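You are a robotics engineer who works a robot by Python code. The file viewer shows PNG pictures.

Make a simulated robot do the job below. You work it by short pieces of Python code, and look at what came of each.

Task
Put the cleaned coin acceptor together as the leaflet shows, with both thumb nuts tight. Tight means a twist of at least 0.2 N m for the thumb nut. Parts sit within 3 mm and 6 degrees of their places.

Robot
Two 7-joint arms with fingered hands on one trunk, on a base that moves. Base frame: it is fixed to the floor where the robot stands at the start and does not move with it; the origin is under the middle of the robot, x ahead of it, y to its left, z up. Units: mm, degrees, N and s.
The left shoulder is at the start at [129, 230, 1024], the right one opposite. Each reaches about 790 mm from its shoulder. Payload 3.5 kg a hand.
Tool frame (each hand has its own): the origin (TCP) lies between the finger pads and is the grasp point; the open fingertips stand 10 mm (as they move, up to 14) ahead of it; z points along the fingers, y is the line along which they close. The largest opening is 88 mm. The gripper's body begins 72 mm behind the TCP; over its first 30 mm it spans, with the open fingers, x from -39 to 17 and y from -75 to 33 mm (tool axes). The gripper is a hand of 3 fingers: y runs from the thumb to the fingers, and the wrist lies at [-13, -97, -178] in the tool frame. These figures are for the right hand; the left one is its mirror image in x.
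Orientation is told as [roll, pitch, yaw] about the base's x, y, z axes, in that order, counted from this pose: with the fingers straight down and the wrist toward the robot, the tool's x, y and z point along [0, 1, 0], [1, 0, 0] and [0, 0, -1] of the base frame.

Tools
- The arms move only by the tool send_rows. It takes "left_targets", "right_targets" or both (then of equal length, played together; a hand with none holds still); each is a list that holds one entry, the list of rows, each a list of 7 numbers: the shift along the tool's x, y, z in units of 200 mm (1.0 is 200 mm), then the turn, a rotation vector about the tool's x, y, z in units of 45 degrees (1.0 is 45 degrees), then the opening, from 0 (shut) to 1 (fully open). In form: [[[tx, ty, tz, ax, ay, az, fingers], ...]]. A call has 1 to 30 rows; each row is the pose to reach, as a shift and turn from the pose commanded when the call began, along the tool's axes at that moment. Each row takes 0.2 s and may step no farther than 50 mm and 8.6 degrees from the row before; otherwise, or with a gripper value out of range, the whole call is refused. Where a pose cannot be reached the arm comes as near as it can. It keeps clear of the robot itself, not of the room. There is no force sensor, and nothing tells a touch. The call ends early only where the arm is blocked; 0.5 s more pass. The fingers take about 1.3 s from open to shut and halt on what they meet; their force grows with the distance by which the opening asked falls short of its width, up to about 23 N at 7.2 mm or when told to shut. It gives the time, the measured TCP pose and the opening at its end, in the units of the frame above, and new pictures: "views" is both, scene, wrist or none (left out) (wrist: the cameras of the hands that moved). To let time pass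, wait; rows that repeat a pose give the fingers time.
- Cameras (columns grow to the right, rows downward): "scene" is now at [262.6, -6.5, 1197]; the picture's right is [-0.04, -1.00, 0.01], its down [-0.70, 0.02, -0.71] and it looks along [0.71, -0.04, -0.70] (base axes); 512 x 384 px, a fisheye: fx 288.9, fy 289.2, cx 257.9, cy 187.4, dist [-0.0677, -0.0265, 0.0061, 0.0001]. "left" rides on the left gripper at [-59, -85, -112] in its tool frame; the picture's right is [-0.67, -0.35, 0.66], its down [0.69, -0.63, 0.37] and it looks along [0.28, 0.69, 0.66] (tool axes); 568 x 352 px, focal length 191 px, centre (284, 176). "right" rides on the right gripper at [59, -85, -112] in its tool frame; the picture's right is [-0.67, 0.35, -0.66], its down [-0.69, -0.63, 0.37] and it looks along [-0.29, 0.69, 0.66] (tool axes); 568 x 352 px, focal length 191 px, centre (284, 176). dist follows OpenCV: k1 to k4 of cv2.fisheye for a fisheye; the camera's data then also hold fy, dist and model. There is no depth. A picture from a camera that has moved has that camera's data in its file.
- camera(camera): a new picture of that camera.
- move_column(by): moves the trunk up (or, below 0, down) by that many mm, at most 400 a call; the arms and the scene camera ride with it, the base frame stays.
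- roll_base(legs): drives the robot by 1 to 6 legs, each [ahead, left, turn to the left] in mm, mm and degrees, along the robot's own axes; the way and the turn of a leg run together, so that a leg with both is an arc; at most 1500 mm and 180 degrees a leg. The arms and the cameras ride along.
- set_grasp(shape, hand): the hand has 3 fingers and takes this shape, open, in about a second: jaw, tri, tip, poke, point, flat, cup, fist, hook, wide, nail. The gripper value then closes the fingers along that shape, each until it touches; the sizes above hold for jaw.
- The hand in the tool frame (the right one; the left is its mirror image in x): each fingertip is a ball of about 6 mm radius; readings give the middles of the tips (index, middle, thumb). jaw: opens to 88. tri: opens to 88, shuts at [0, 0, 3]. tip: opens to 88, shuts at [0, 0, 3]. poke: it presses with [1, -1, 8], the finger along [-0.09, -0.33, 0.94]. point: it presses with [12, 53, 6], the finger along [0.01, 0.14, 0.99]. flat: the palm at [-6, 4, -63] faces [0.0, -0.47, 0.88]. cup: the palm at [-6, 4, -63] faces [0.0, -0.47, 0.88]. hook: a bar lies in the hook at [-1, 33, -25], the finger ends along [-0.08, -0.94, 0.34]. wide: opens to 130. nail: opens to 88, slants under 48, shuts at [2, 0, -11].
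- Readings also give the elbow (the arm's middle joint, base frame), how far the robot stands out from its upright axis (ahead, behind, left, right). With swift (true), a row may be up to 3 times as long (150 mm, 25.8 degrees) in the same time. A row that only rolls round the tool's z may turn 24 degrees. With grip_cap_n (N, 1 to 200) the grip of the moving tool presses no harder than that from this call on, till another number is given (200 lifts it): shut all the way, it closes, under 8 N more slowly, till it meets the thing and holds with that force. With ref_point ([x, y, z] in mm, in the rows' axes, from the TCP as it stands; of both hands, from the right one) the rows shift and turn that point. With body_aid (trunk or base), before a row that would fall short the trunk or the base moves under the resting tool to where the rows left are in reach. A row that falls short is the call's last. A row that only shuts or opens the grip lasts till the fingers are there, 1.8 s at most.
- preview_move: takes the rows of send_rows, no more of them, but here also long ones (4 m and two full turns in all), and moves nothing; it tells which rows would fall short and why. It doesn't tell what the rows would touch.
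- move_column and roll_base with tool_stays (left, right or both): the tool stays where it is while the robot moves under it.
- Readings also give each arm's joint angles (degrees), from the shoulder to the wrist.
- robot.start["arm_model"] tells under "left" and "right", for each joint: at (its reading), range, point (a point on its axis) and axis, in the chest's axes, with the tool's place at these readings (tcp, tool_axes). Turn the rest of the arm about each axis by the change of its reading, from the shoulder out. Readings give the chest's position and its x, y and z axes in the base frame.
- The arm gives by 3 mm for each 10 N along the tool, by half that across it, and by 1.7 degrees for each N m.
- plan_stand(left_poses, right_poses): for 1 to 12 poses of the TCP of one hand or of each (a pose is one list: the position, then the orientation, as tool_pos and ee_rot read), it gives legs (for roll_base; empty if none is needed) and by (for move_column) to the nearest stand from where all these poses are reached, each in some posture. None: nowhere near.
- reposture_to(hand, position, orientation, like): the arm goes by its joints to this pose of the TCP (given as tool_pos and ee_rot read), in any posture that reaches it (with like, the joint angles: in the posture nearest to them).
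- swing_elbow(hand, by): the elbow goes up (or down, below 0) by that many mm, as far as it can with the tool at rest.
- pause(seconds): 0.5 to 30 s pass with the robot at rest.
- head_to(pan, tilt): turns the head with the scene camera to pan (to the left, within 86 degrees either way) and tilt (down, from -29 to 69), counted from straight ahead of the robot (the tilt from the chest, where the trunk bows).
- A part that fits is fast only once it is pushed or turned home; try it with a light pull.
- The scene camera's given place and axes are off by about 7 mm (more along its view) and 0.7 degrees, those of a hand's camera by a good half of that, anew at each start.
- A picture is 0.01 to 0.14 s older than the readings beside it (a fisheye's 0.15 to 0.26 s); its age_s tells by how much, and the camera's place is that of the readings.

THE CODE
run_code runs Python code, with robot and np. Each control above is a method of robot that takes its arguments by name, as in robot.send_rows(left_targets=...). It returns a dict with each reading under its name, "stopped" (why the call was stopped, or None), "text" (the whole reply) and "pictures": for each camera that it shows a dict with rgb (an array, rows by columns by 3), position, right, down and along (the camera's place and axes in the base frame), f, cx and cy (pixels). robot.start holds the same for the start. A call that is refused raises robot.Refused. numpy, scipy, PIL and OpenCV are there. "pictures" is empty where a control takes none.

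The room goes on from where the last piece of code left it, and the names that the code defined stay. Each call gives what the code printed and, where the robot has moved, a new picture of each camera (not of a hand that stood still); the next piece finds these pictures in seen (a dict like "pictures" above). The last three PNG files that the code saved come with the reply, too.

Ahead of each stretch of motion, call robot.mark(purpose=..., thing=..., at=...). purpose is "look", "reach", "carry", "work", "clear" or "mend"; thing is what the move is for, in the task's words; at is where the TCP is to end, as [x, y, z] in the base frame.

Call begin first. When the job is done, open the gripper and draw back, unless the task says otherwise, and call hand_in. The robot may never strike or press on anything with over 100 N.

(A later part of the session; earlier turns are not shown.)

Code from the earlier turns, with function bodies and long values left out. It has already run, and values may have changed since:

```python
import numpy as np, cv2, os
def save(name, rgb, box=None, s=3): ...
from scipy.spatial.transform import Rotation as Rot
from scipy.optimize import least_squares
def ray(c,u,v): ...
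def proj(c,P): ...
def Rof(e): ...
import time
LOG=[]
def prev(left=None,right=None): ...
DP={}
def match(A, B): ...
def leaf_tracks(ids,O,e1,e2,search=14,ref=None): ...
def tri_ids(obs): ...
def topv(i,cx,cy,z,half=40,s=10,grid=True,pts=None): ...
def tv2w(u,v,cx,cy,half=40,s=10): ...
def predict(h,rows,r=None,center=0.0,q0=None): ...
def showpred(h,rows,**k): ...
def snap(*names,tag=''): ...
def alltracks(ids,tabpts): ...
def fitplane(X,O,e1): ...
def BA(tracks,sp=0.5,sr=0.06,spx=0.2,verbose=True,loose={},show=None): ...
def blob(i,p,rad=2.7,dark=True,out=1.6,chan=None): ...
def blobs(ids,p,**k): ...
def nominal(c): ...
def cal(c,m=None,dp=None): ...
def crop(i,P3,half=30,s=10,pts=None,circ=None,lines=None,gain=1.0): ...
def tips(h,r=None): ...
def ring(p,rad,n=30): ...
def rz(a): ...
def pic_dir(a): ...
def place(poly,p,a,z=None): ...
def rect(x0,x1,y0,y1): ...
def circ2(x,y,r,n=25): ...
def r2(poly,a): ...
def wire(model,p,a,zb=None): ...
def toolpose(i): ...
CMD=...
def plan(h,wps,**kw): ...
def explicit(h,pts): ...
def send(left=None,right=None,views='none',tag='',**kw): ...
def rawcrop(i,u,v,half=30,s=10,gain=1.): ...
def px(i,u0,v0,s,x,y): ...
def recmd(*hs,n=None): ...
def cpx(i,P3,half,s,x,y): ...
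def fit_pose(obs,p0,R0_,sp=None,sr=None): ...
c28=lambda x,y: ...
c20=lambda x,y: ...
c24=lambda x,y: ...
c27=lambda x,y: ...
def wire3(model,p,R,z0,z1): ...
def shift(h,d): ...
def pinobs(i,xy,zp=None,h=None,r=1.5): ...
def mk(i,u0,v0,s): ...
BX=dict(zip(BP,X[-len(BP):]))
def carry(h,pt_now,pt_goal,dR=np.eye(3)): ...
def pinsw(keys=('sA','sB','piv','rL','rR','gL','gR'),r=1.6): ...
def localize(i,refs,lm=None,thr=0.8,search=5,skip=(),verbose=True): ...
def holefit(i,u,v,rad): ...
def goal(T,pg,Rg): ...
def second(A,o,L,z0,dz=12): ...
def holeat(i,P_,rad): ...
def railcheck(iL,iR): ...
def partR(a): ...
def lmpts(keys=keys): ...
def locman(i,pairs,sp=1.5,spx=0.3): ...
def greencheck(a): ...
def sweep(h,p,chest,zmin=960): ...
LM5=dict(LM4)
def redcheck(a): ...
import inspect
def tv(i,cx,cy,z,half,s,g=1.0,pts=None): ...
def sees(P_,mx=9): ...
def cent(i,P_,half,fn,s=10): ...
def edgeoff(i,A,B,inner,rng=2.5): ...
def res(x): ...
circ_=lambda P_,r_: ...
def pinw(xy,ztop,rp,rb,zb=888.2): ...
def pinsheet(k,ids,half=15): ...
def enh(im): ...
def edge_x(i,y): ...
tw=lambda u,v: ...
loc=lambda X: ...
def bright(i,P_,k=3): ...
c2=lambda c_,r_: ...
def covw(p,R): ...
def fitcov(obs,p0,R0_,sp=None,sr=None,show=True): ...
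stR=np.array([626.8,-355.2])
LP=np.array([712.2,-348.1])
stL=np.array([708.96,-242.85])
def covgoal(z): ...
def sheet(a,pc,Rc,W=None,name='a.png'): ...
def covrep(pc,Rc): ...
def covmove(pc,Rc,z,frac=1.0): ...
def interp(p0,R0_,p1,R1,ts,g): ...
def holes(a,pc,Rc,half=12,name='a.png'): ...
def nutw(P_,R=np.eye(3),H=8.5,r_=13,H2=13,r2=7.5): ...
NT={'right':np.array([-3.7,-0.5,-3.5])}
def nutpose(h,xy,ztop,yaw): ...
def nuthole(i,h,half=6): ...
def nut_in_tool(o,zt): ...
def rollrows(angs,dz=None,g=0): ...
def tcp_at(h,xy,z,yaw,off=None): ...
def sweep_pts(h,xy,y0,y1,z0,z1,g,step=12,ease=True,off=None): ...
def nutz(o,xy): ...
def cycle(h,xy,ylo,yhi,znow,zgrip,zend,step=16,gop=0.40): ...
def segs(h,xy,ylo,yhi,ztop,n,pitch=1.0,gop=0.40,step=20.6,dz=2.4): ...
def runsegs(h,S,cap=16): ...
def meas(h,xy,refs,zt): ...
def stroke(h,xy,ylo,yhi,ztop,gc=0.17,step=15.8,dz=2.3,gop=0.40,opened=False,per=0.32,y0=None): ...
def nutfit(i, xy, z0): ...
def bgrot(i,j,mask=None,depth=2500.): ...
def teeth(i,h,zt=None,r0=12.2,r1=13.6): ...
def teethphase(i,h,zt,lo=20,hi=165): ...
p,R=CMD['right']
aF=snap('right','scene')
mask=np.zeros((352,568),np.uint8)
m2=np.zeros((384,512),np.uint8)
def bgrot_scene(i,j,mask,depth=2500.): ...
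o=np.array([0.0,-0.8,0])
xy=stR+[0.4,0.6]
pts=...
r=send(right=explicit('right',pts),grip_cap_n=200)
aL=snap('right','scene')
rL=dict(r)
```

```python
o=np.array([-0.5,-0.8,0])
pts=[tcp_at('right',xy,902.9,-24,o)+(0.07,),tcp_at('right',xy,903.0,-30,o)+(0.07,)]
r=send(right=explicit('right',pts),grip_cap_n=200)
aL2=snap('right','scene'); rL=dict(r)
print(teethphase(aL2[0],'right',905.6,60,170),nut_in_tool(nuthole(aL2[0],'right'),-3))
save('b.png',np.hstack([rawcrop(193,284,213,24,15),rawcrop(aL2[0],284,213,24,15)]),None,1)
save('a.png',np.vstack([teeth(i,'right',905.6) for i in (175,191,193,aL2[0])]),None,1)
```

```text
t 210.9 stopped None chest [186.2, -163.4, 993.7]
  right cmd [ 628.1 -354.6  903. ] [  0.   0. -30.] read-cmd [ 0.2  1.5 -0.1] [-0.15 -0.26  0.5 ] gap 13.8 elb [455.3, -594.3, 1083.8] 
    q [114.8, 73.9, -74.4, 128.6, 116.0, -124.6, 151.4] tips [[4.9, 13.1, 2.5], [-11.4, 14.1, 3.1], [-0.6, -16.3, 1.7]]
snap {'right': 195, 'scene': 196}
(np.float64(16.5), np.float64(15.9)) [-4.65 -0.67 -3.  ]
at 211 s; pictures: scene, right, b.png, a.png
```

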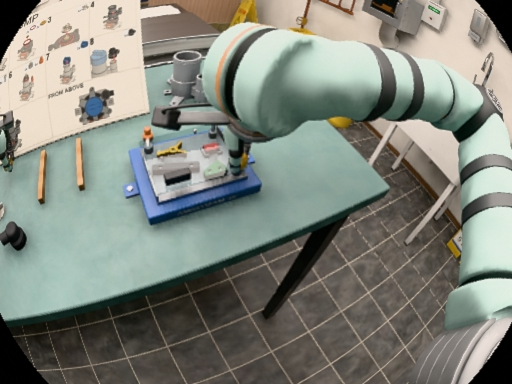

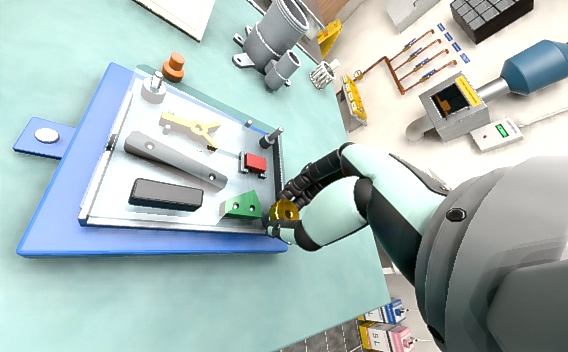

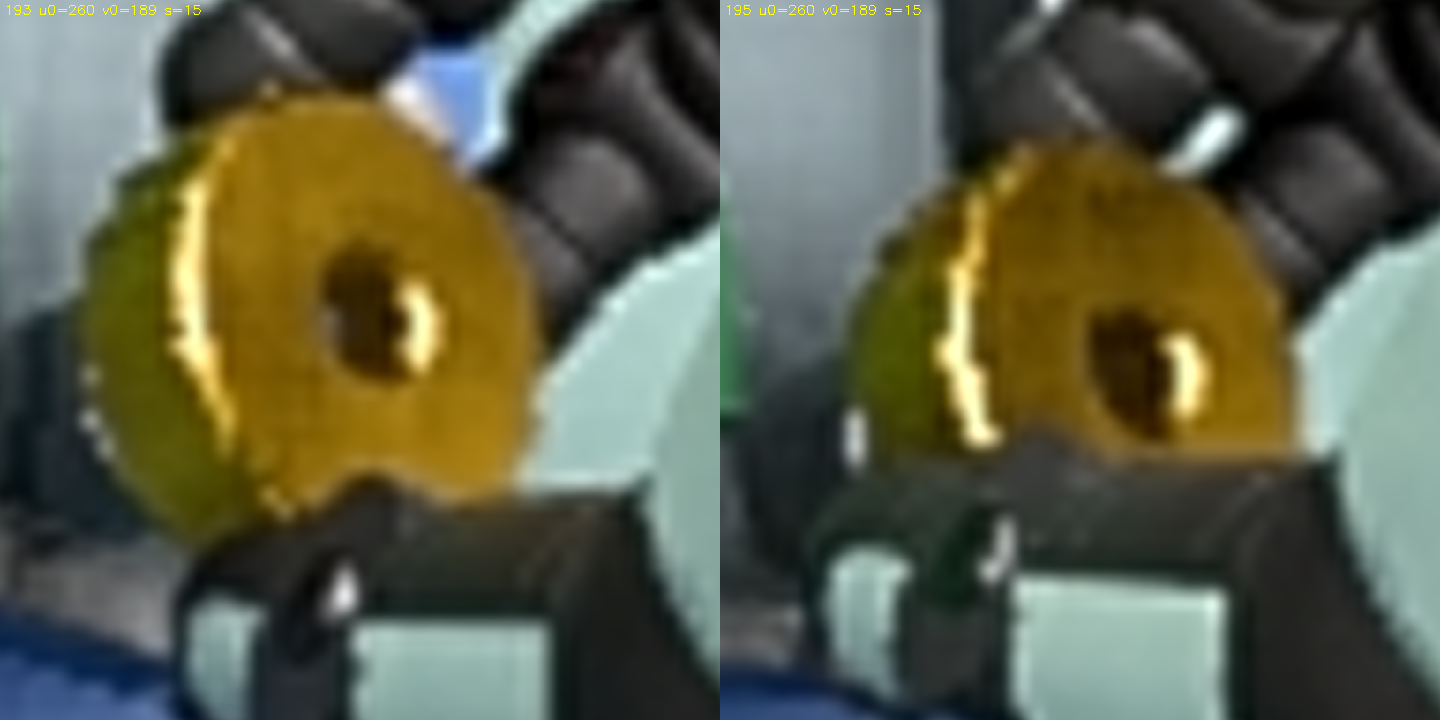

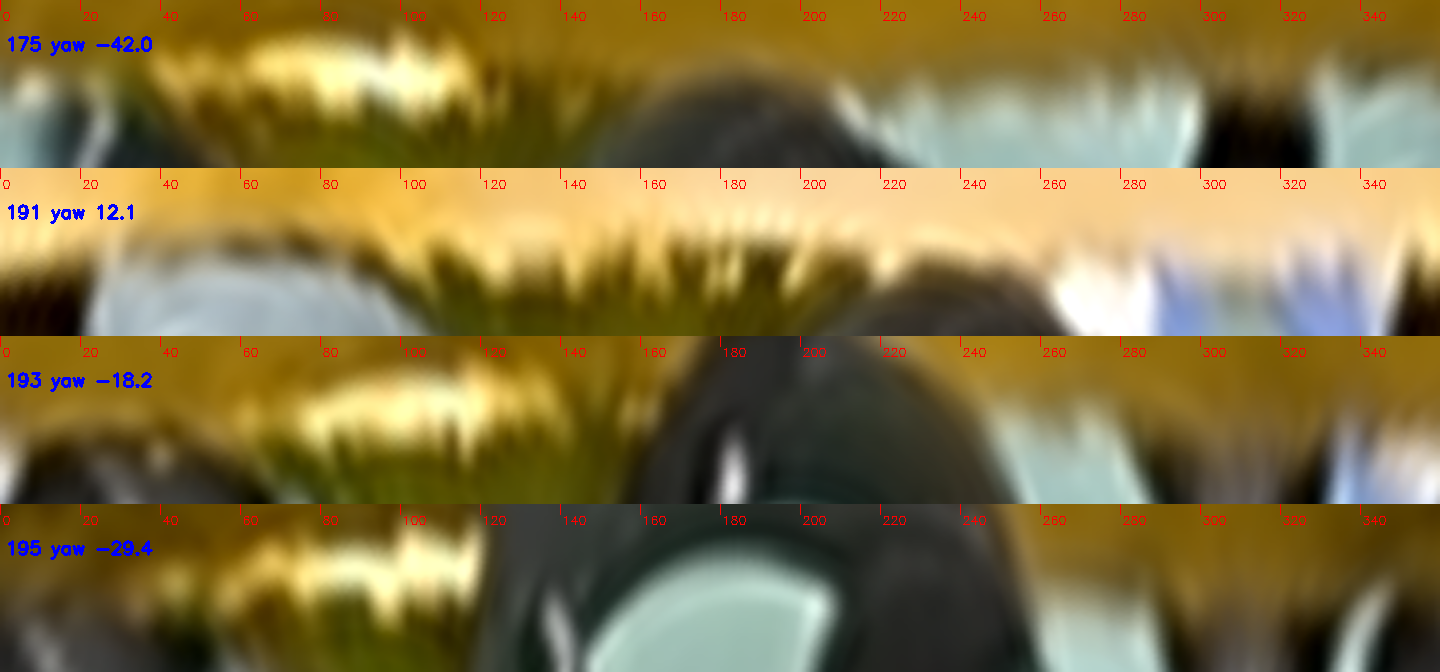

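```python
robot.mark(purpose='clear',thing='thumb nut (front stud)',at=[628,-355,903])
p,R=CMD['right']
r=send(right=explicit('right',[(p,R,0.44)]),grip_cap_n=200)
time.sleep(0.2); aF=snap('right','scene')
mask=np.zeros((352,568),np.uint8); mask[:135,345:]=255; mask[275:,355:405]=255
print('hand',bgrot(aF[0],aL2[0],mask),'trunk',bgrot_scene(aF[1],aL2[1],m2))
print(teethphase(aF[0],'right',905.6,60,190),teethphase(aF[0],'right',905.6,250,330))
save('a.png',np.vstack([teeth(i,'right',905.6) for i in (175,195,aF[0])]),None,1)
```

```text
t 212.3 stopped None chest [184.6, -163.7, 994.2]
  right cmd [ 628.1 -354.6  903. ] [  0.   0. -30.] read-cmd [0.1 1.9 1.1] [-0.1  -0.17  0.2 ] gap 38.0 elb [458.9, -596.8, 1084.9] 
    q [115.0, 74.1, -74.6, 128.5, 116.3, -124.7, 151.6] tips [[4.7, 25.5, 3.8], [-10.1, 25.2, 5.1], [-0.6, -26.1, 2.4]]
snap {'right': 197, 'scene': 198}
hand (array([-0.06, -0.1 ,  0.44]), np.int64(146), np.float64(0.14914271906945942)) trunk (array([-0.07,  0.04,  0.03]), np.int64(100), np.float64(0.10531483925697671))
(np.float64(19.1), np.float64(15.7)) (np.float64(5.9), np.float64(6.5))
at 212 s; pictures: scene, right, a.png
```

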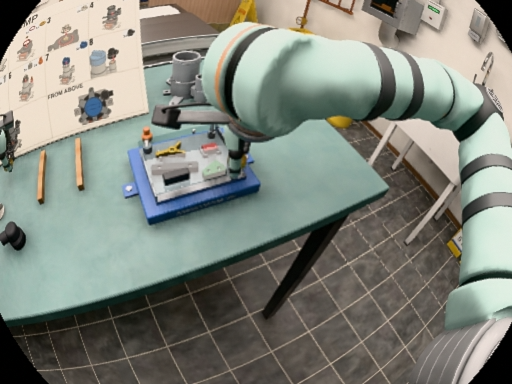

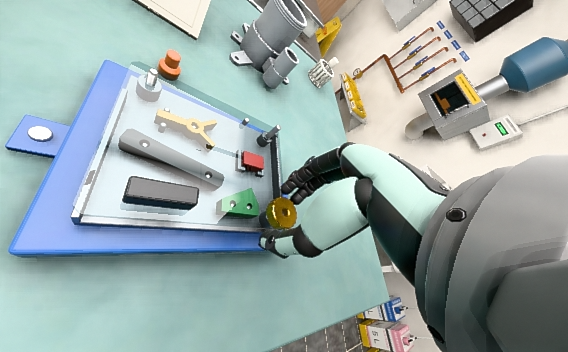

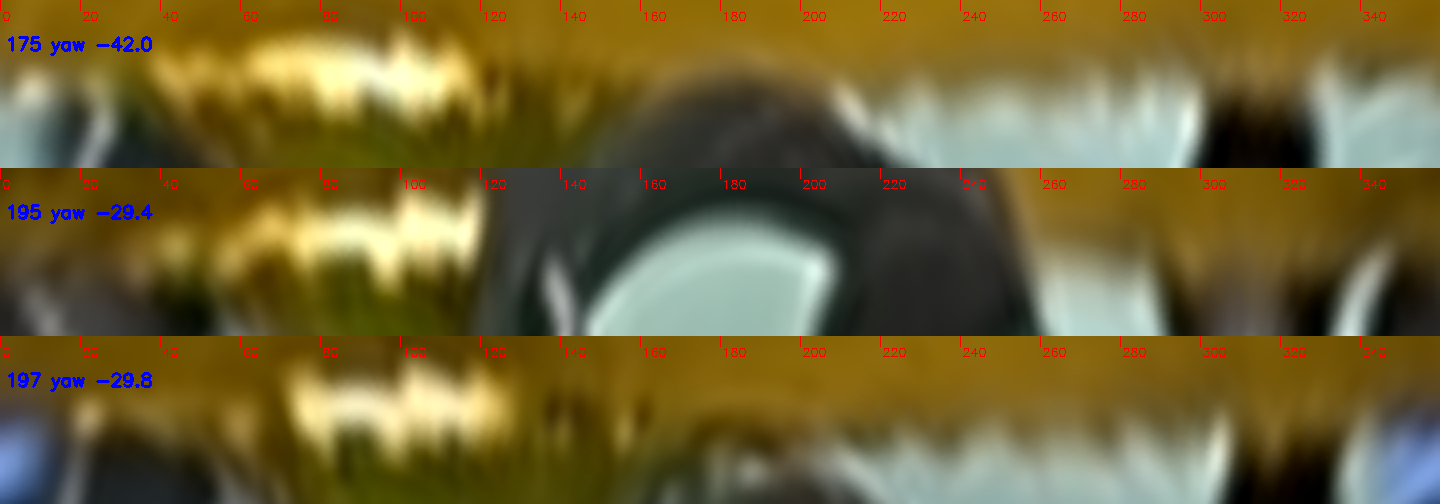

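```python
robot.mark(purpose='work',thing='thumb nut (front stud)',at=[627,-355,903])
def firm(h,xy,z,yhi,ylo,o,g=0.06,step=9):
    return [tcp_at(h,xy,z,yhi-0.4,o)+(0.10,),tcp_at(h,xy,z,yhi-5,o)+(g,)]+sweep_pts(h,xy,yhi-5,ylo,z,z,g,step,off=o)
o=np.array([0.0,-0.8,0]); xy=stR+[0.4,0.3]
B=sweep_pts('right',xy,-30,66,903,903,0.44,23.9,off=o); B[-1]=B[-1][:2]+(0.33,)
r=send(right=explicit('right',B+firm('right',xy,903,66,8,o)),grip_cap_n=200)
aL=snap('right','scene')
print(teethphase(aL[0],'right',905.6,60,150),nut_in_tool(nuthole(aL[0],'right'),-3))
save('b.png',np.hstack([rawcrop(189,284,213,24,15),rawcrop(aL[0],284,213,24,15)]),None,1)
save('a.png',np.vstack([teeth(i,'right',905.6) for i in (189,197,aL[0])]),None,1)
```

```text
t 215.4 stopped None chest [185.9, -163.9, 994.1]
  right cmd [ 628.  -354.8  903. ] [0. 0. 8.] read-cmd [ 0.   1.5 -0.7] [ 0.21 -0.07  0.2 ] gap 13.3 elb [412.4, -643.4, 1049.7] 
    q [95.3, 84.1, -54.2, 131.1, 101.3, -94.2, 94.0] tips [[4.7, 12.5, 2.5], [-10.0, 13.2, 3.4], [-9.0, -15.9, 1.5]]
snap {'right': 199, 'scene': 200}
(np.float64(3.1), np.float64(13.2)) [-3.34 -1.02 -3.02]
at 215 s; pictures: scene, right, b.png, a.png
```

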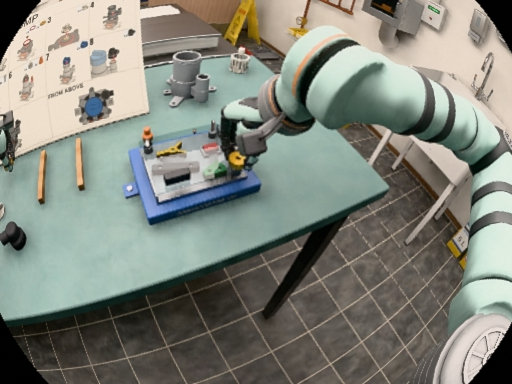

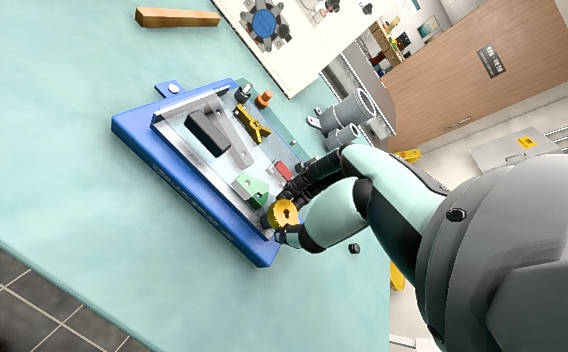

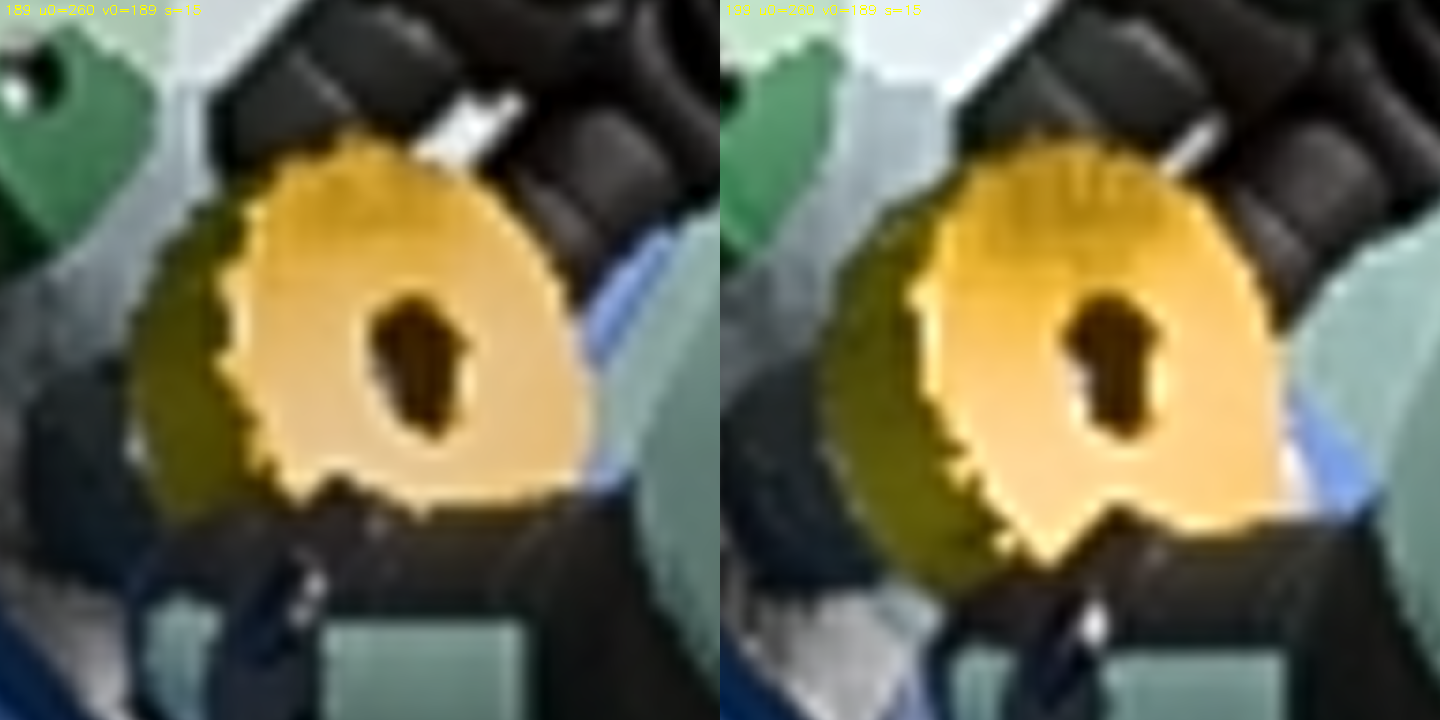

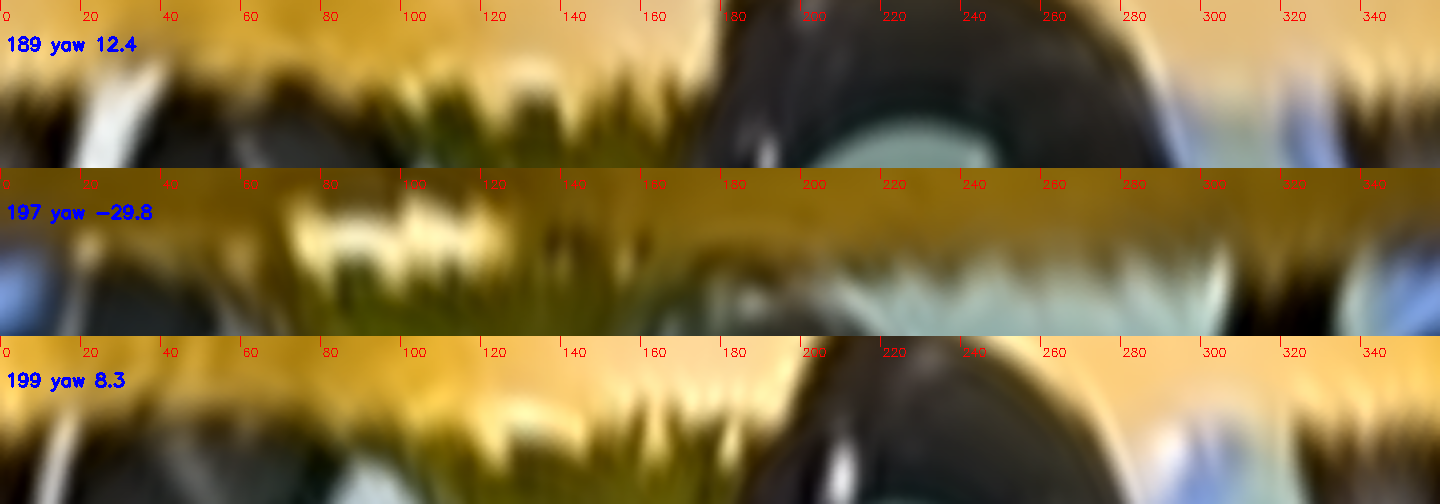

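```python
localize(199,[189,191,119,116],LM5,thr=0.7)
p,R=CMD['right']
r=send(right=explicit('right',[(p+[0,0,3],R,0.06),(p+[0,0,6],R,0.06)]),grip_cap_n=200)
aP=snap('right','scene'); localize(aP[0],[199],LM5,thr=0.7)
print(nuthole(199,'right'),nuthole(aP[0],'right'),toolpose(aP[0])[0]-toolpose(199)[0])
save('b.png',np.hstack([rawcrop(199,284,213,24,15),rawcrop(aP[0],284,213,24,15)]),None,1)
```

```text
199 right dp [-0.48 -0.83 -0.42 -0.   -0.03 -0.03] {'tabL': 0.2, 'tabR': 0.9, 'bFL': 0.1, 'bFR': 0.2, 'pFR': 0.5, 'stL': 0.6, 'bBL': 0.8, 'pFL': 0.1, 'knob': 0.2, 'stRtop': 0.6, 'bossR': 0.3, 'gLh': 0.2, 'gRh': 0.6, 'rLh': 0.4, 'rRh': 0.1, 'pivh': 1.0, 'sB': 1.2}
   tool [ 627.91 -352.24  902.52] [ 0.25 -0.08  8.3 ] tool-cmd [-0.08  2.55 -0.48]
t 216.3 stopped None chest [186.2, -167.8, 994.4]
  right cmd [ 628.  -354.8  909. ] [0. 0. 8.] read-cmd [ 0.2 -7.7 -3.6] [-0.09 -0.11 -0.  ] gap 11.9 elb [411.2, -643.6, 1051.8] 
    q [95.8, 84.7, -54.1, 130.9, 102.2, -94.9, 93.6] tips [[4.1, 14.1, 4.1], [-9.2, 5.7, 1.6], [0.1, -15.0, 2.3]]
snap {'right': 201, 'scene': 202}
201 right dp [-0.79 -0.77  0.28 -0.01 -0.03  0.03] {'tabL': 0.2, 'bFR': 0.2, 'pFR': 0.2, 'stL': 0.7, 'bBL': 0.7, 'pFL': 0.1, 'knob': 0.1, 'stRtop': 0.3, 'bossR': 1.2, 'gLh': 0.1, 'rRh': 0.1, 'pivh': 0.0, 'sB': 0.2}
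   tool [ 628.46 -361.45  904.93] [-0.08 -0.08  7.96] tool-cmd [ 0.47 -6.66 -4.07]
(199, np.float64(286.16913844233204), np.float64(212.90714315840103)) (201, np.float64(289.84614256917735), np.float64(214.98410980680418)) [ 0.55 -9.21  2.41]
at 216 s; pictures: scene, right, left, b.png
```

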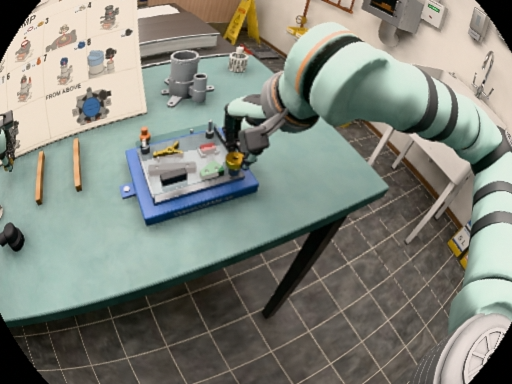

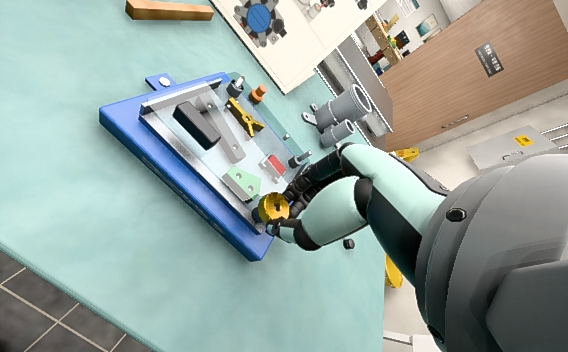

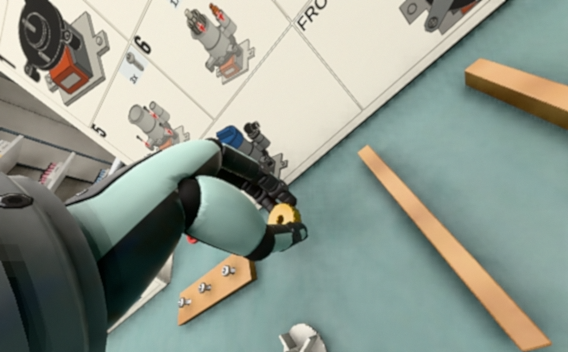

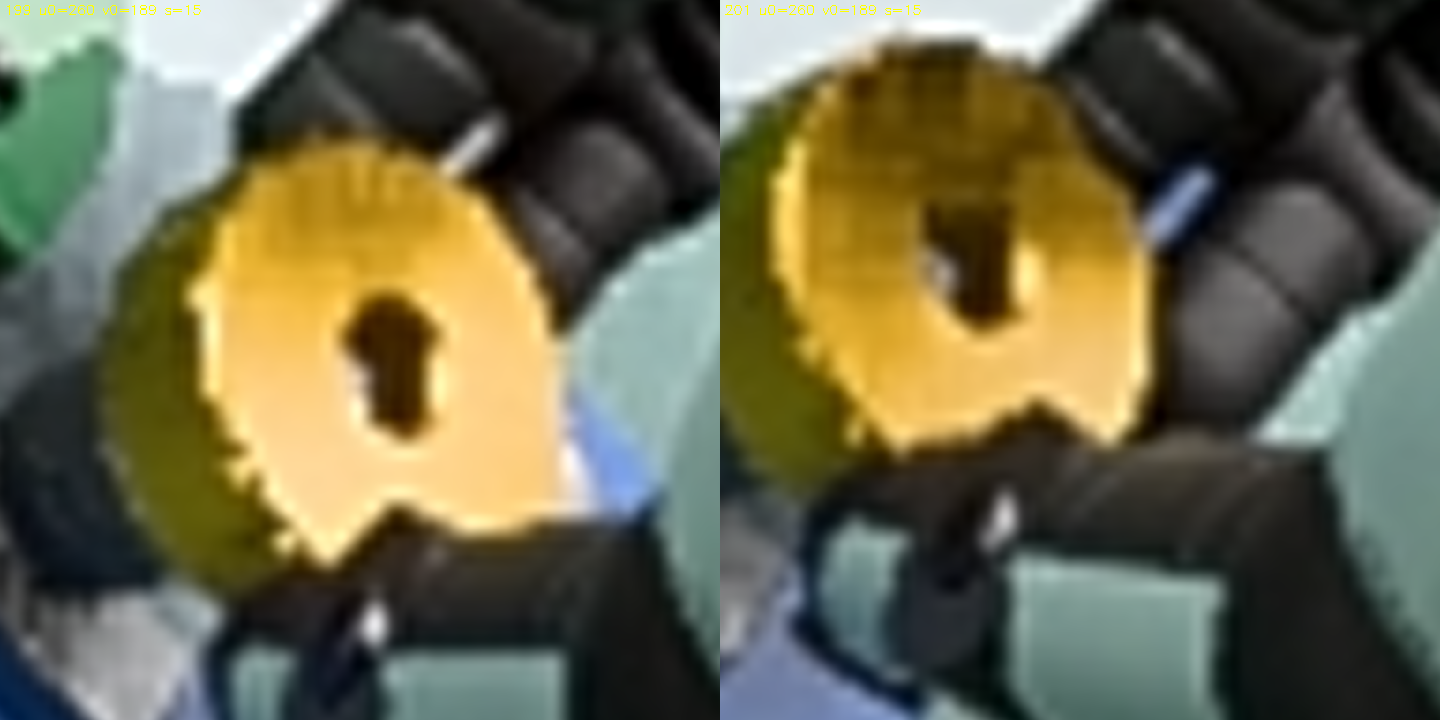

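```python
pts=[tcp_at('right',xy,905.5,6,o)+(0.06,),tcp_at('right',xy,904.8,-1,o)+(0.06,),tcp_at('right',xy,904.8,-8,o)+(0.06,),tcp_at('right',xy,904.8,-14,o)+(0.06,)]
r=send(right=explicit('right',pts),grip_cap_n=200)
aL=snap('right','scene')
save('b.png',np.hstack([rawcrop(201,280,210,24,15),rawcrop(aL[0],280,210,24,15)]),None,1)
```

```text
t 217.6 stopped None chest [185.5, -166.8, 994.7]
  right cmd [ 628.  -355.1  904.8] [  0.   0. -14.] read-cmd [ 0.6 -6.1  0.1] [-0.07 -0.7  -0.3 ] gap 10.9 elb [436.8, -619.3, 1067.9] 
    q [106.1, 79.1, -64.6, 131.1, 107.2, -113.8, 128.0] tips [[3.2, 12.1, 3.0], [-9.2, 5.7, 1.6], [-8.4, -11.0, -0.3]]
snap {'right': 203, 'scene': 204}
at 218 s; pictures: scene, right, b.png
```

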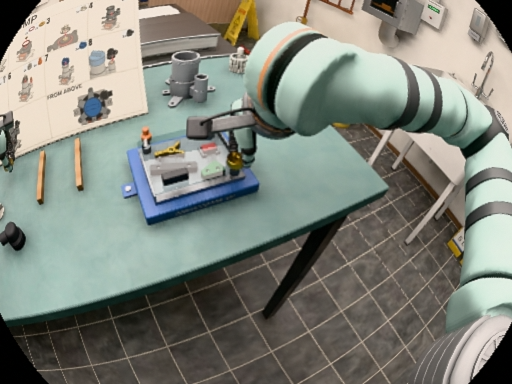

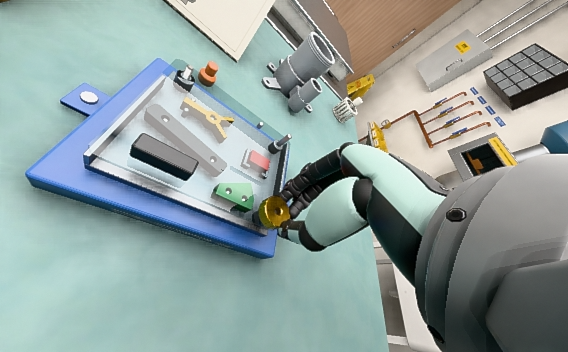

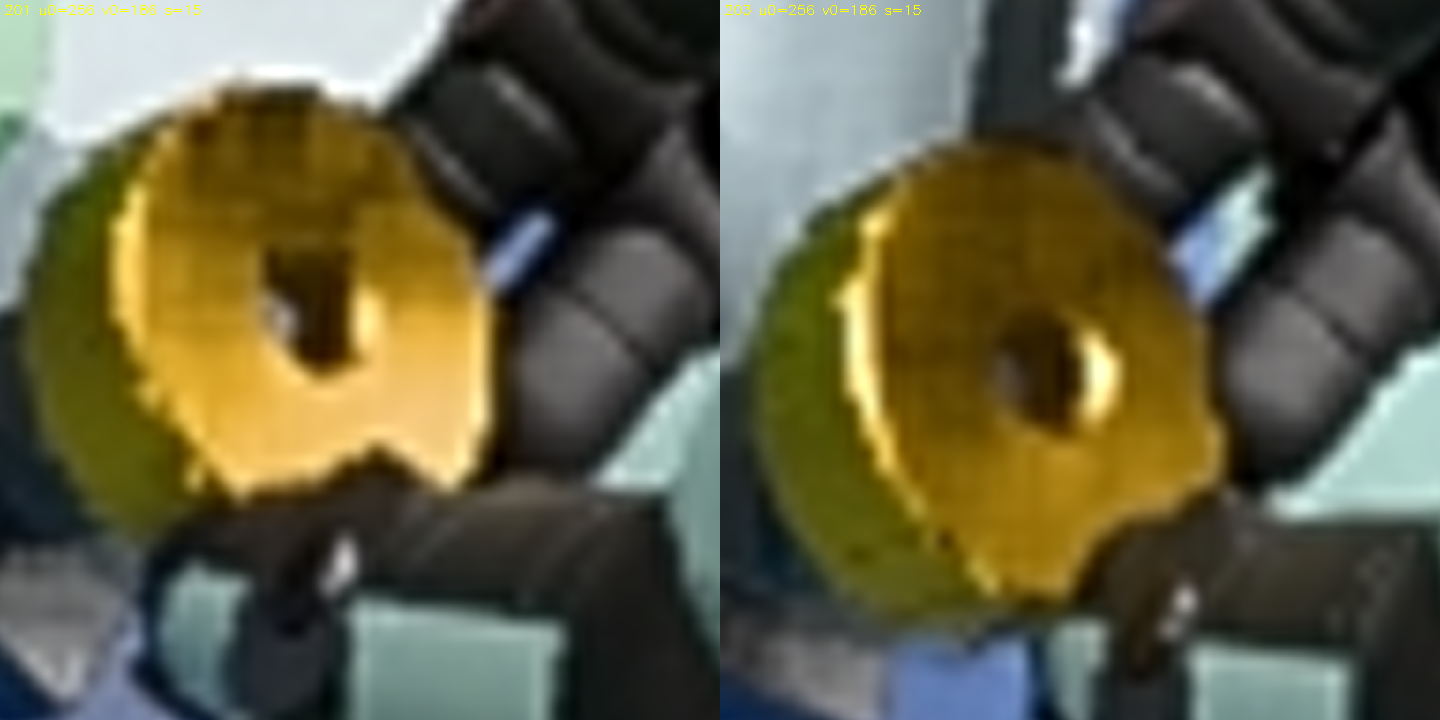

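```python
robot.mark(purpose='clear',thing='thumb nut (front stud)',at=[731,-505,905])
p,R=CMD['right']
r=send(right=explicit('right',[(p+[0,-2,0.2],R,0.46),(p+[0,-1,0.4],R,0.46)]),grip_cap_n=200)
time.sleep(0.2); aF=snap('right','scene','left')
mask=np.zeros((352,568),np.uint8); mask[:135,345:]=255; mask[275:,385:405]=255
print('hand',bgrot(aF[0],aL[0],mask),'trunk',bgrot_scene(aF[1],aL[1],m2))
print('left nut',nut_in_tool(nuthole(aF[2],'left'),-2.3))
NT['left']=np.array([4.4,-0.8,-2.3])
for y0 in (40,50):
    p0,R0_=nutpose('left',stL,917.5,y0)
    rowsL=plan('left',[(CMD['left'][0]+[-10,-25,40],Rof([0,0,13]),0),(p0+[0,10,12],R0_,0),(p0,R0_,0,8)],vmax=35)
    ys=np.arange(y0-10,-140,-10)
    o_=predict('left',rowsL+explicit('left',[nutpose('left',stL,908,y)+(0,) for y in ys]))
    for x,y in zip(o_[len(rowsL)-1:],np.r_[y0,ys]): print(y,x[0].round(),round(x[1],1),x[2].round())
```

```text
t 218.5 stopped None chest [185.9, -164.7, 994.5]
  right cmd [ 628.  -356.1  905.2] [  0.   0. -14.] read-cmd [-0.5 -0.4  0.3] [-0.15 -0.17 -0.  ] gap 41.2 elb [438.6, -620.6, 1068.7] 
    q [106.1, 79.0, -64.6, 131.2, 107.5, -113.6, 128.0] tips [[4.7, 27.2, 2.6], [-9.2, 25.7, 3.5], [-0.3, -28.2, 2.0]]
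snap {'right': 205, 'scene': 206, 'left': 207}
hand (array([-0.14, -0.39, -0.19]), np.int64(150), np.float64(0.1894403953124595)) trunk (array([ 0.14, -0.01, -0.05]), np.int64(106), np.float64(0.08734907524721791))
left nut [ 5.6  -0.97 -2.3 ]
40 [ 125.   13.  -73.   60.  119. -139.  160.] 0.0 [ 523.  -30. 1066.]
30 [ 120.   15.  -69.   68.  110. -135.  151.] 0.0 [ 532.  -10. 1048.]
20 [ 117.   18.  -65.   73.  103. -132.  140.] 0.0 [ 538.    7. 1034.]
10 [ 113.   20.  -61.   78.   97. -127.  129.] 0.0 [ 542.   22. 1020.]
0 [ 110.   21.  -57.   82.   92. -122.  116.] 0.0 [ 545.   36. 1006.]
-10 [ 107.   23.  -54.   84.   89. -117.  103.] 0.0 [546.  48. 993.]
-20 [ 104.   24.  -50.   86.   87. -112.   90.] 0.0 [546.  58. 982.]
-30 [ 102.   24.  -47.   86.   88. -107.   77.] 0.0 [545.  65. 972.]
-40 [ 100.   25.  -45.   85.   89. -103.   63.] 0.0 [545.  70. 964.]
-50 [  99.   24.  -42.   83.   93. -100.   50.] 0.0 [544.  72. 958.]
-60 [ 98.  24. -40.  80.  97. -99.  37.] 0.0 [543.  70. 954.]
-70 [  98.   23.  -37.   76.  103. -100.   25.] 0.0 [543.  66. 952.]
-80 [  98.   21.  -35.   72.  109. -103.   14.] 0.0 [543.  58. 954.]
-90 [  99.   19.  -34.   66.  115. -107.    3.] 0.0 [543.  48. 959.]
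-100 [ 102.   17.  -33.   58.  122. -112.   -7.] 0.0 [543.  34. 967.]
-110 [ 104.   15.  -32.   50.  128. -119.  -15.] 0.0 [541.  17. 980.]
-120 [ 109.   12.  -31.   39.  134. -127.  -24.] 0.0 [537.  -5. 997.]
-130 [ 116.    6.  -30.   19.  138. -135.  -36.] 0.0 [ 524.  -42. 1031.]
50 [ 128.    9.  -78.   52.  127. -142.  168.] 0.0 [ 512.  -51. 1074.]
40 [ 124.   13.  -74.   61.  118. -138.  160.] 0.0 [ 524.  -29. 1061.]
30 [ 121.   16.  -70.   68.  110. -135.  151.] 0.0 [ 532.  -10. 1050.]
20 [ 117.   18.  -66.   73.  103. -131.  140.] 0.0 [ 538.    7. 1037.]
10 [ 113.   20.  -61.   78.   97. -127.  129.] 0.0 [ 542.   23. 1022.]
0 [ 110.   22.  -58.   82.   92. -122.  116.] 0.0 [ 545.   36. 1008.]
-10 [ 107.   23.  -54.   84.   89. -116.  103.] 0.0 [546.  48. 996.]
-20 [ 104.   24.  -51.   86.   88. -111.   90.] 0.0 [546.  59. 984.]
-30 [ 102.   25.  -48.   86.   88. -106.   77.] 0.0 [546.  66. 975.]
-40 [ 100.   25.  -45.   85.   90. -102.   63.] 0.0 [545.  71. 966.]
-50 [  99.   25.  -43.   83.   93. -100.   50.] 0.0 [544.  73. 960.]
-60 [ 98.  24. -40.  80.  98. -99.  37.] 0.0 [544.  72. 956.]
-70 [  98.   23.  -38.   76.  103. -100.   25.] 0.0 [543.  67. 954.]
-80 [  98.   22.  -36.   72.  109. -102.   13.] 0.0 [543.  59. 955.]
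-90 [ 100.   20.  -35.   66.  116. -106.    3.] 0.0 [543.  49. 960.]
-100 [ 102.   18.  -33.   58.  122. -112.   -7.] 0.0 [543.  35. 968.]
-110 [ 105.   15.  -33.   50.  128. -118.  -16.] 0.0 [541.  18. 980.]
-120 [ 109.   12.  -32.   39.  134. -126.  -24.] 0.0 [537.  -4. 998.]
-130 [ 116.    6.  -31.   19.  139. -135.  -37.] 0.0 [ 524.  -41. 1031.]
at 219 s; pictures: scene, right
```

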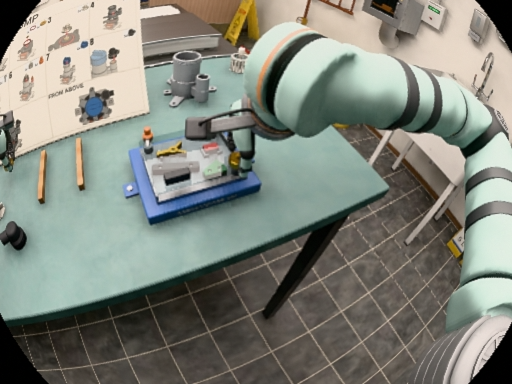

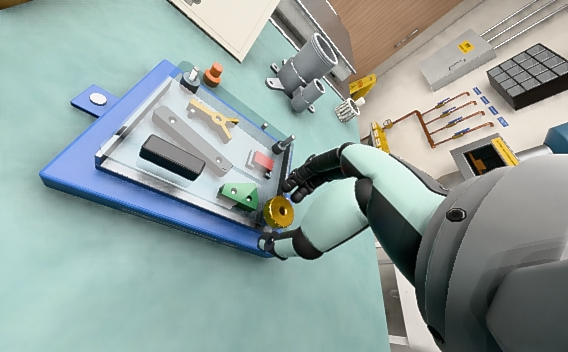

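```python
NT['left']=np.array([5.2,-1.0,-2.8])
p,R=CMD['right']
CAP=np.array([731,-505,861.])
rowsR=plan('right',[(p+[0,0,28],R,0.46),(np.array([722,-490,925.]),Rof([0,0,55]),0.42)],vmax=30)
p0,R0_=nutpose('left',stL,917.7,47)
rowsL=plan('left',[(CMD['left'][0]+[-10,-25,45],Rof([0,0,13]),0),(p0+[0,12,14],R0_,0),(p0,R0_,0,8)],vmax=32)
print(len(rowsL),len(rowsR)); showpred('right',rowsR); t=prev(rowsL,rowsR)
assert t.startswith('every')
robot.mark(purpose='carry',thing='thumb nut (back stud); right hand clears',at=p0.round().tolist())
r=send(left=rowsL,right=rowsR,grip_cap_n=16)
time.sleep(0.3)
a=snap('left','right','scene')
localize(a[1],[154,137,78,69,119],LM5,thr=0.7); localize(a[2],[158,135,132],LM5); localize(a[0],[153,141,136,62,68],LM5,thr=0.7)
pt,Rt=toolpose(a[0]); Pn=pt+Rt@NT['left']; print('nut',Pn,Pn[:2]-stL)
W=nutw(Pn)+pinw(stL,900.4,2.6,7.5,888.7)
save('a.png',np.vstack([np.hstack([crop(a[0],Pn-[0,0,12],36,10,lines=W,gain=1.3),crop(a[2],Pn-[0,0,12],24,15,lines=W)]),np.hstack([crop(a[1],Pn-[0,0,12],24,15,lines=W),crop(a[1],Pn-[0,0,12],24,15)])]),None,1)
```

```text
13 12
right pred q [ 83.  84. -41.  84. 139. -90.  -6.] err 0.0 elbow end [ 408. -652. 1022.] min elbow z 1022
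13 rows: every row is in reach
left fingertips at the last pose, as now bent (base frame): [[725.0, -243.0, 912.0], [716.0, -229.0, 912.0], [704.0, -258.0, 913.0]]
right fingertips at the last pose, as now bent (base frame): [[733.0, -466.0, 922.0], [744.0, -474.0, 922.0], [705.0, -514.0, 923.0]]
t 222.3 stopped None chest [185.5, -165.3, 995.2]
  left cmd [ 713.4 -245.7  914.9] [ 0.  0. 47.] read-cmd [ 0.5 -0.3  0.3] [ 0.14  0.   -0.4 ] gap 15.4 elb [507.2, -46.0, 1092.2] 
    q [131.7, 10.9, -86.3, 54.1, 127.0, -131.0, 159.8] tips [[-5.3, 10.1, 3.5], [9.3, 14.9, 3.2], [-0.2, -14.4, 2.5]]
  right cmd [ 722. -490.  925.] [ 0.  0. 55.] read-cmd [-1.5 -1.3  0.8] [ 0.22 -0.03 -0.2 ] gap 38.4 elb [408.7, -653.5, 1014.6] 
    q [80.9, 82.4, -38.0, 83.6, 137.7, -91.4, -4.9] tips [[5.2, 24.7, 2.8], [-9.2, 23.3, 3.0], [0.0, -26.1, 2.7]]
snap {'left': 208, 'right': 209, 'scene': 210}
209 right dp [-0.32  0.47  1.4   0.1  -0.02 -0.1 ] {'tabL': 0.7, 'tabR': 0.0, 'bFR': 0.2, 'pFR': 0.2, 'long': 0.1, 'stL': 0.0, 'bBL': 0.7, 'knob': 0.2, 'rLh': 0.5, 'rRh': 0.1, 'sB': 0.2}
   tool [ 721.22 -490.96  924.5 ] [ 0.08 -0.28 55.02] tool-cmd [-0.78 -0.96 -0.5 ]
210 scene dp [-0.09 -0.26  0.16 -0.    0.01  0.02] {'tabL': 0.2, 'bFL': 0.1, 'bFR': 0.1, 'pFR': 0.3, 'long': 0.2, 'stL': 0.2, 'bBL': 0.2, 'pFL': 0.1, 'gLh': 0.1, 'gRh': 0.2, 'rRh': 0.3, 'pivh': 0.1, 'sB': 0.1}
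208 not localized
nut [ 712.27 -242.98  917.79] [ 3.31 -0.13]
at 222 s; pictures: scene, right, left, a.png
```

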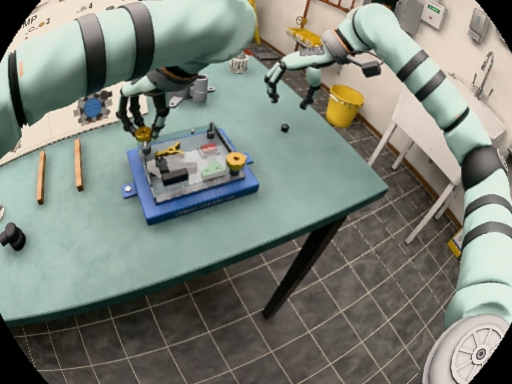

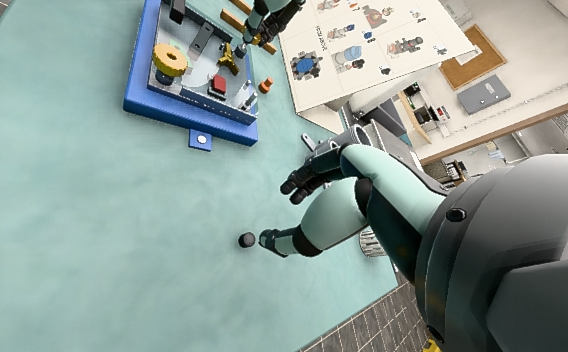

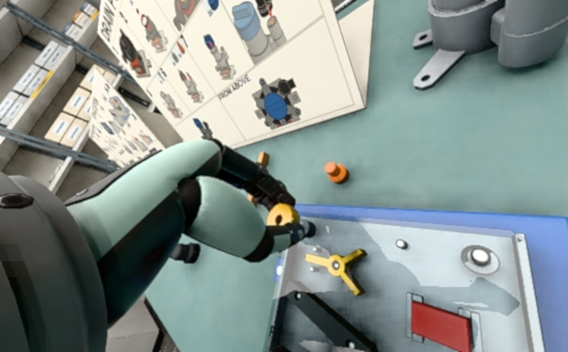

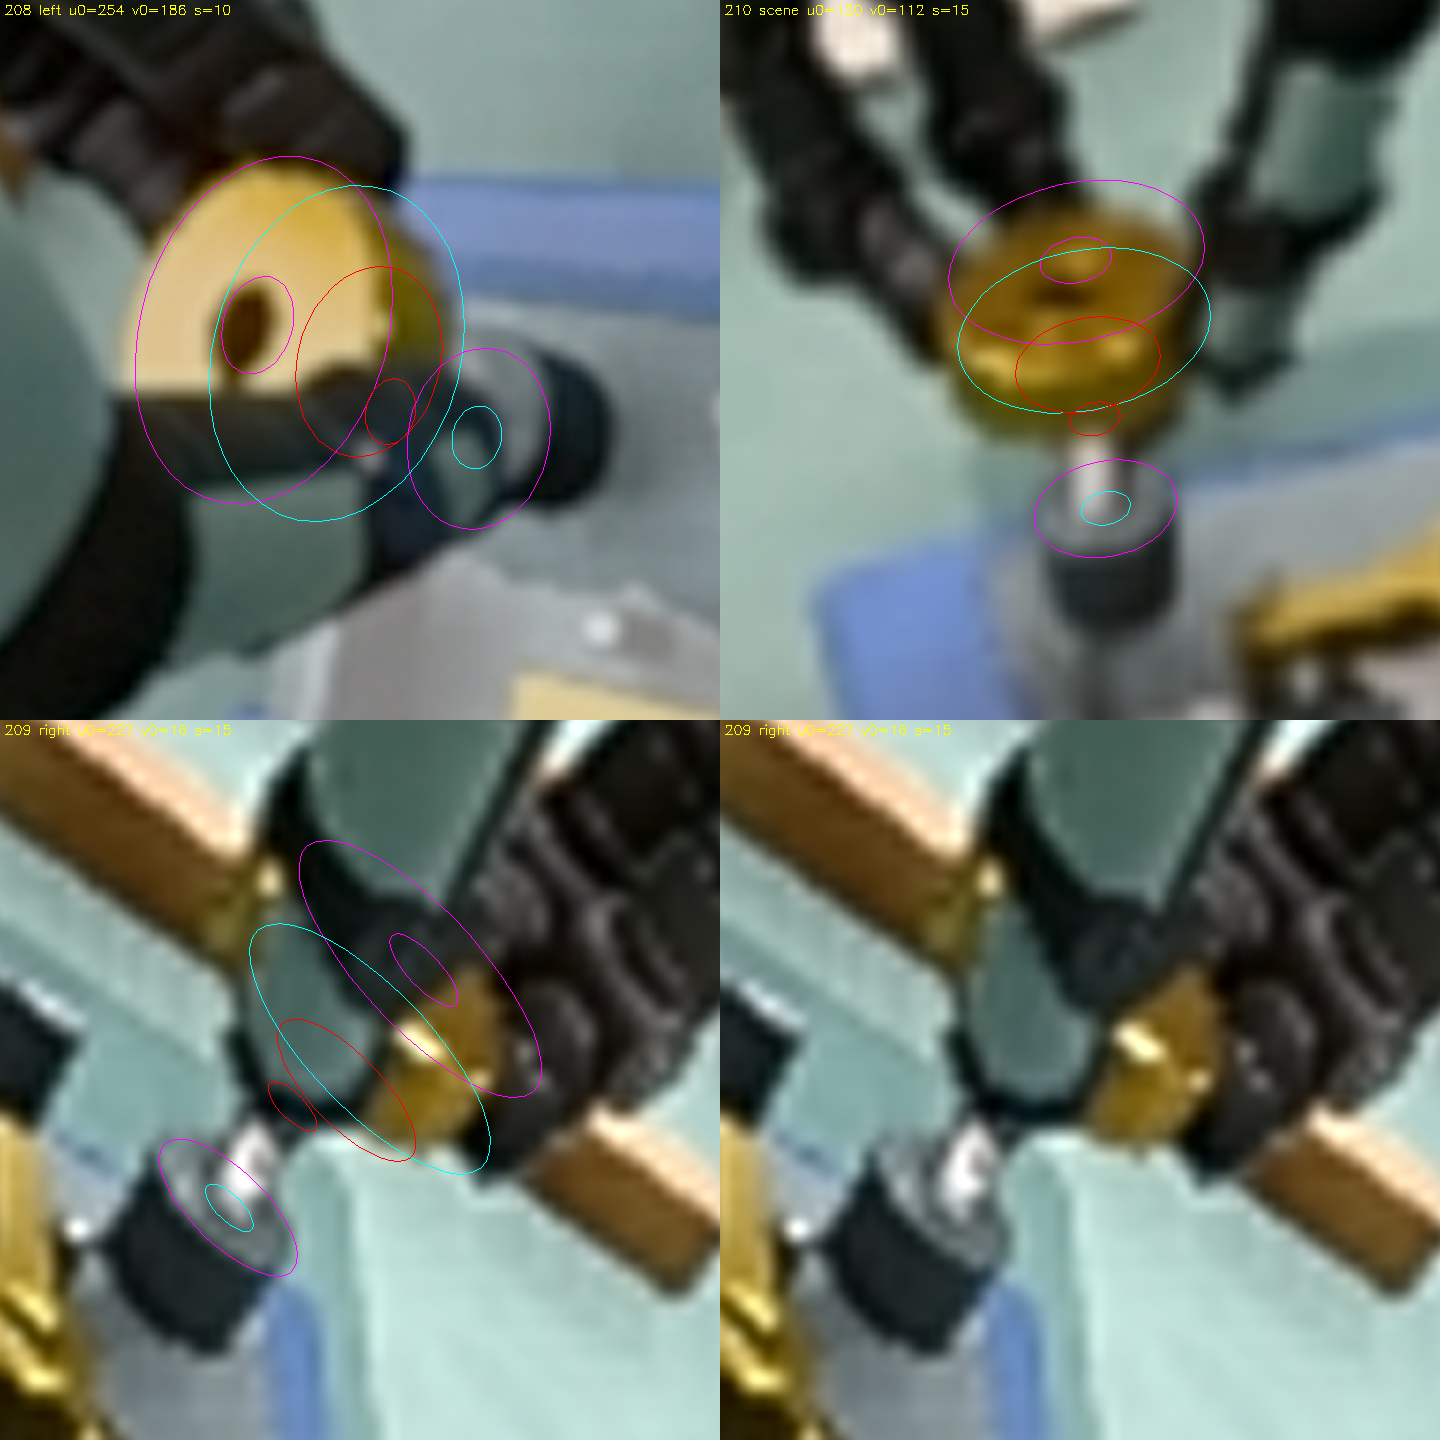

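```python
DP.pop(208,None)
pt,Rt=toolpose(208); Pn=pt+Rt@NT['left']; print(Pn)
pts_=[BX[k] for k in('long','piv','sA','sB','rL')]
W=nutw(Pn)+pinw(stL,900.4,2.6,7.5,888.7)+pinw(LP,908.8,2.1,5.5,888.7)
save('a.png',np.vstack([np.hstack([crop(208,np.r_[stL,895],36,10,lines=W,gain=1.3,pts=pts_),crop(208,BX['piv']+[0,10,0],36,10,pts=pts_)]),np.hstack([crop(208,BX['long'],36,10,lines=W,pts=pts_),crop(210,Pn-[0,0,12],24,15,lines=W,gain=1.3)])]),None,1)
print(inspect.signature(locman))
```

```text
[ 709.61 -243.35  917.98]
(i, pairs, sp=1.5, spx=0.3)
at 222 s; pictures: a.png
```

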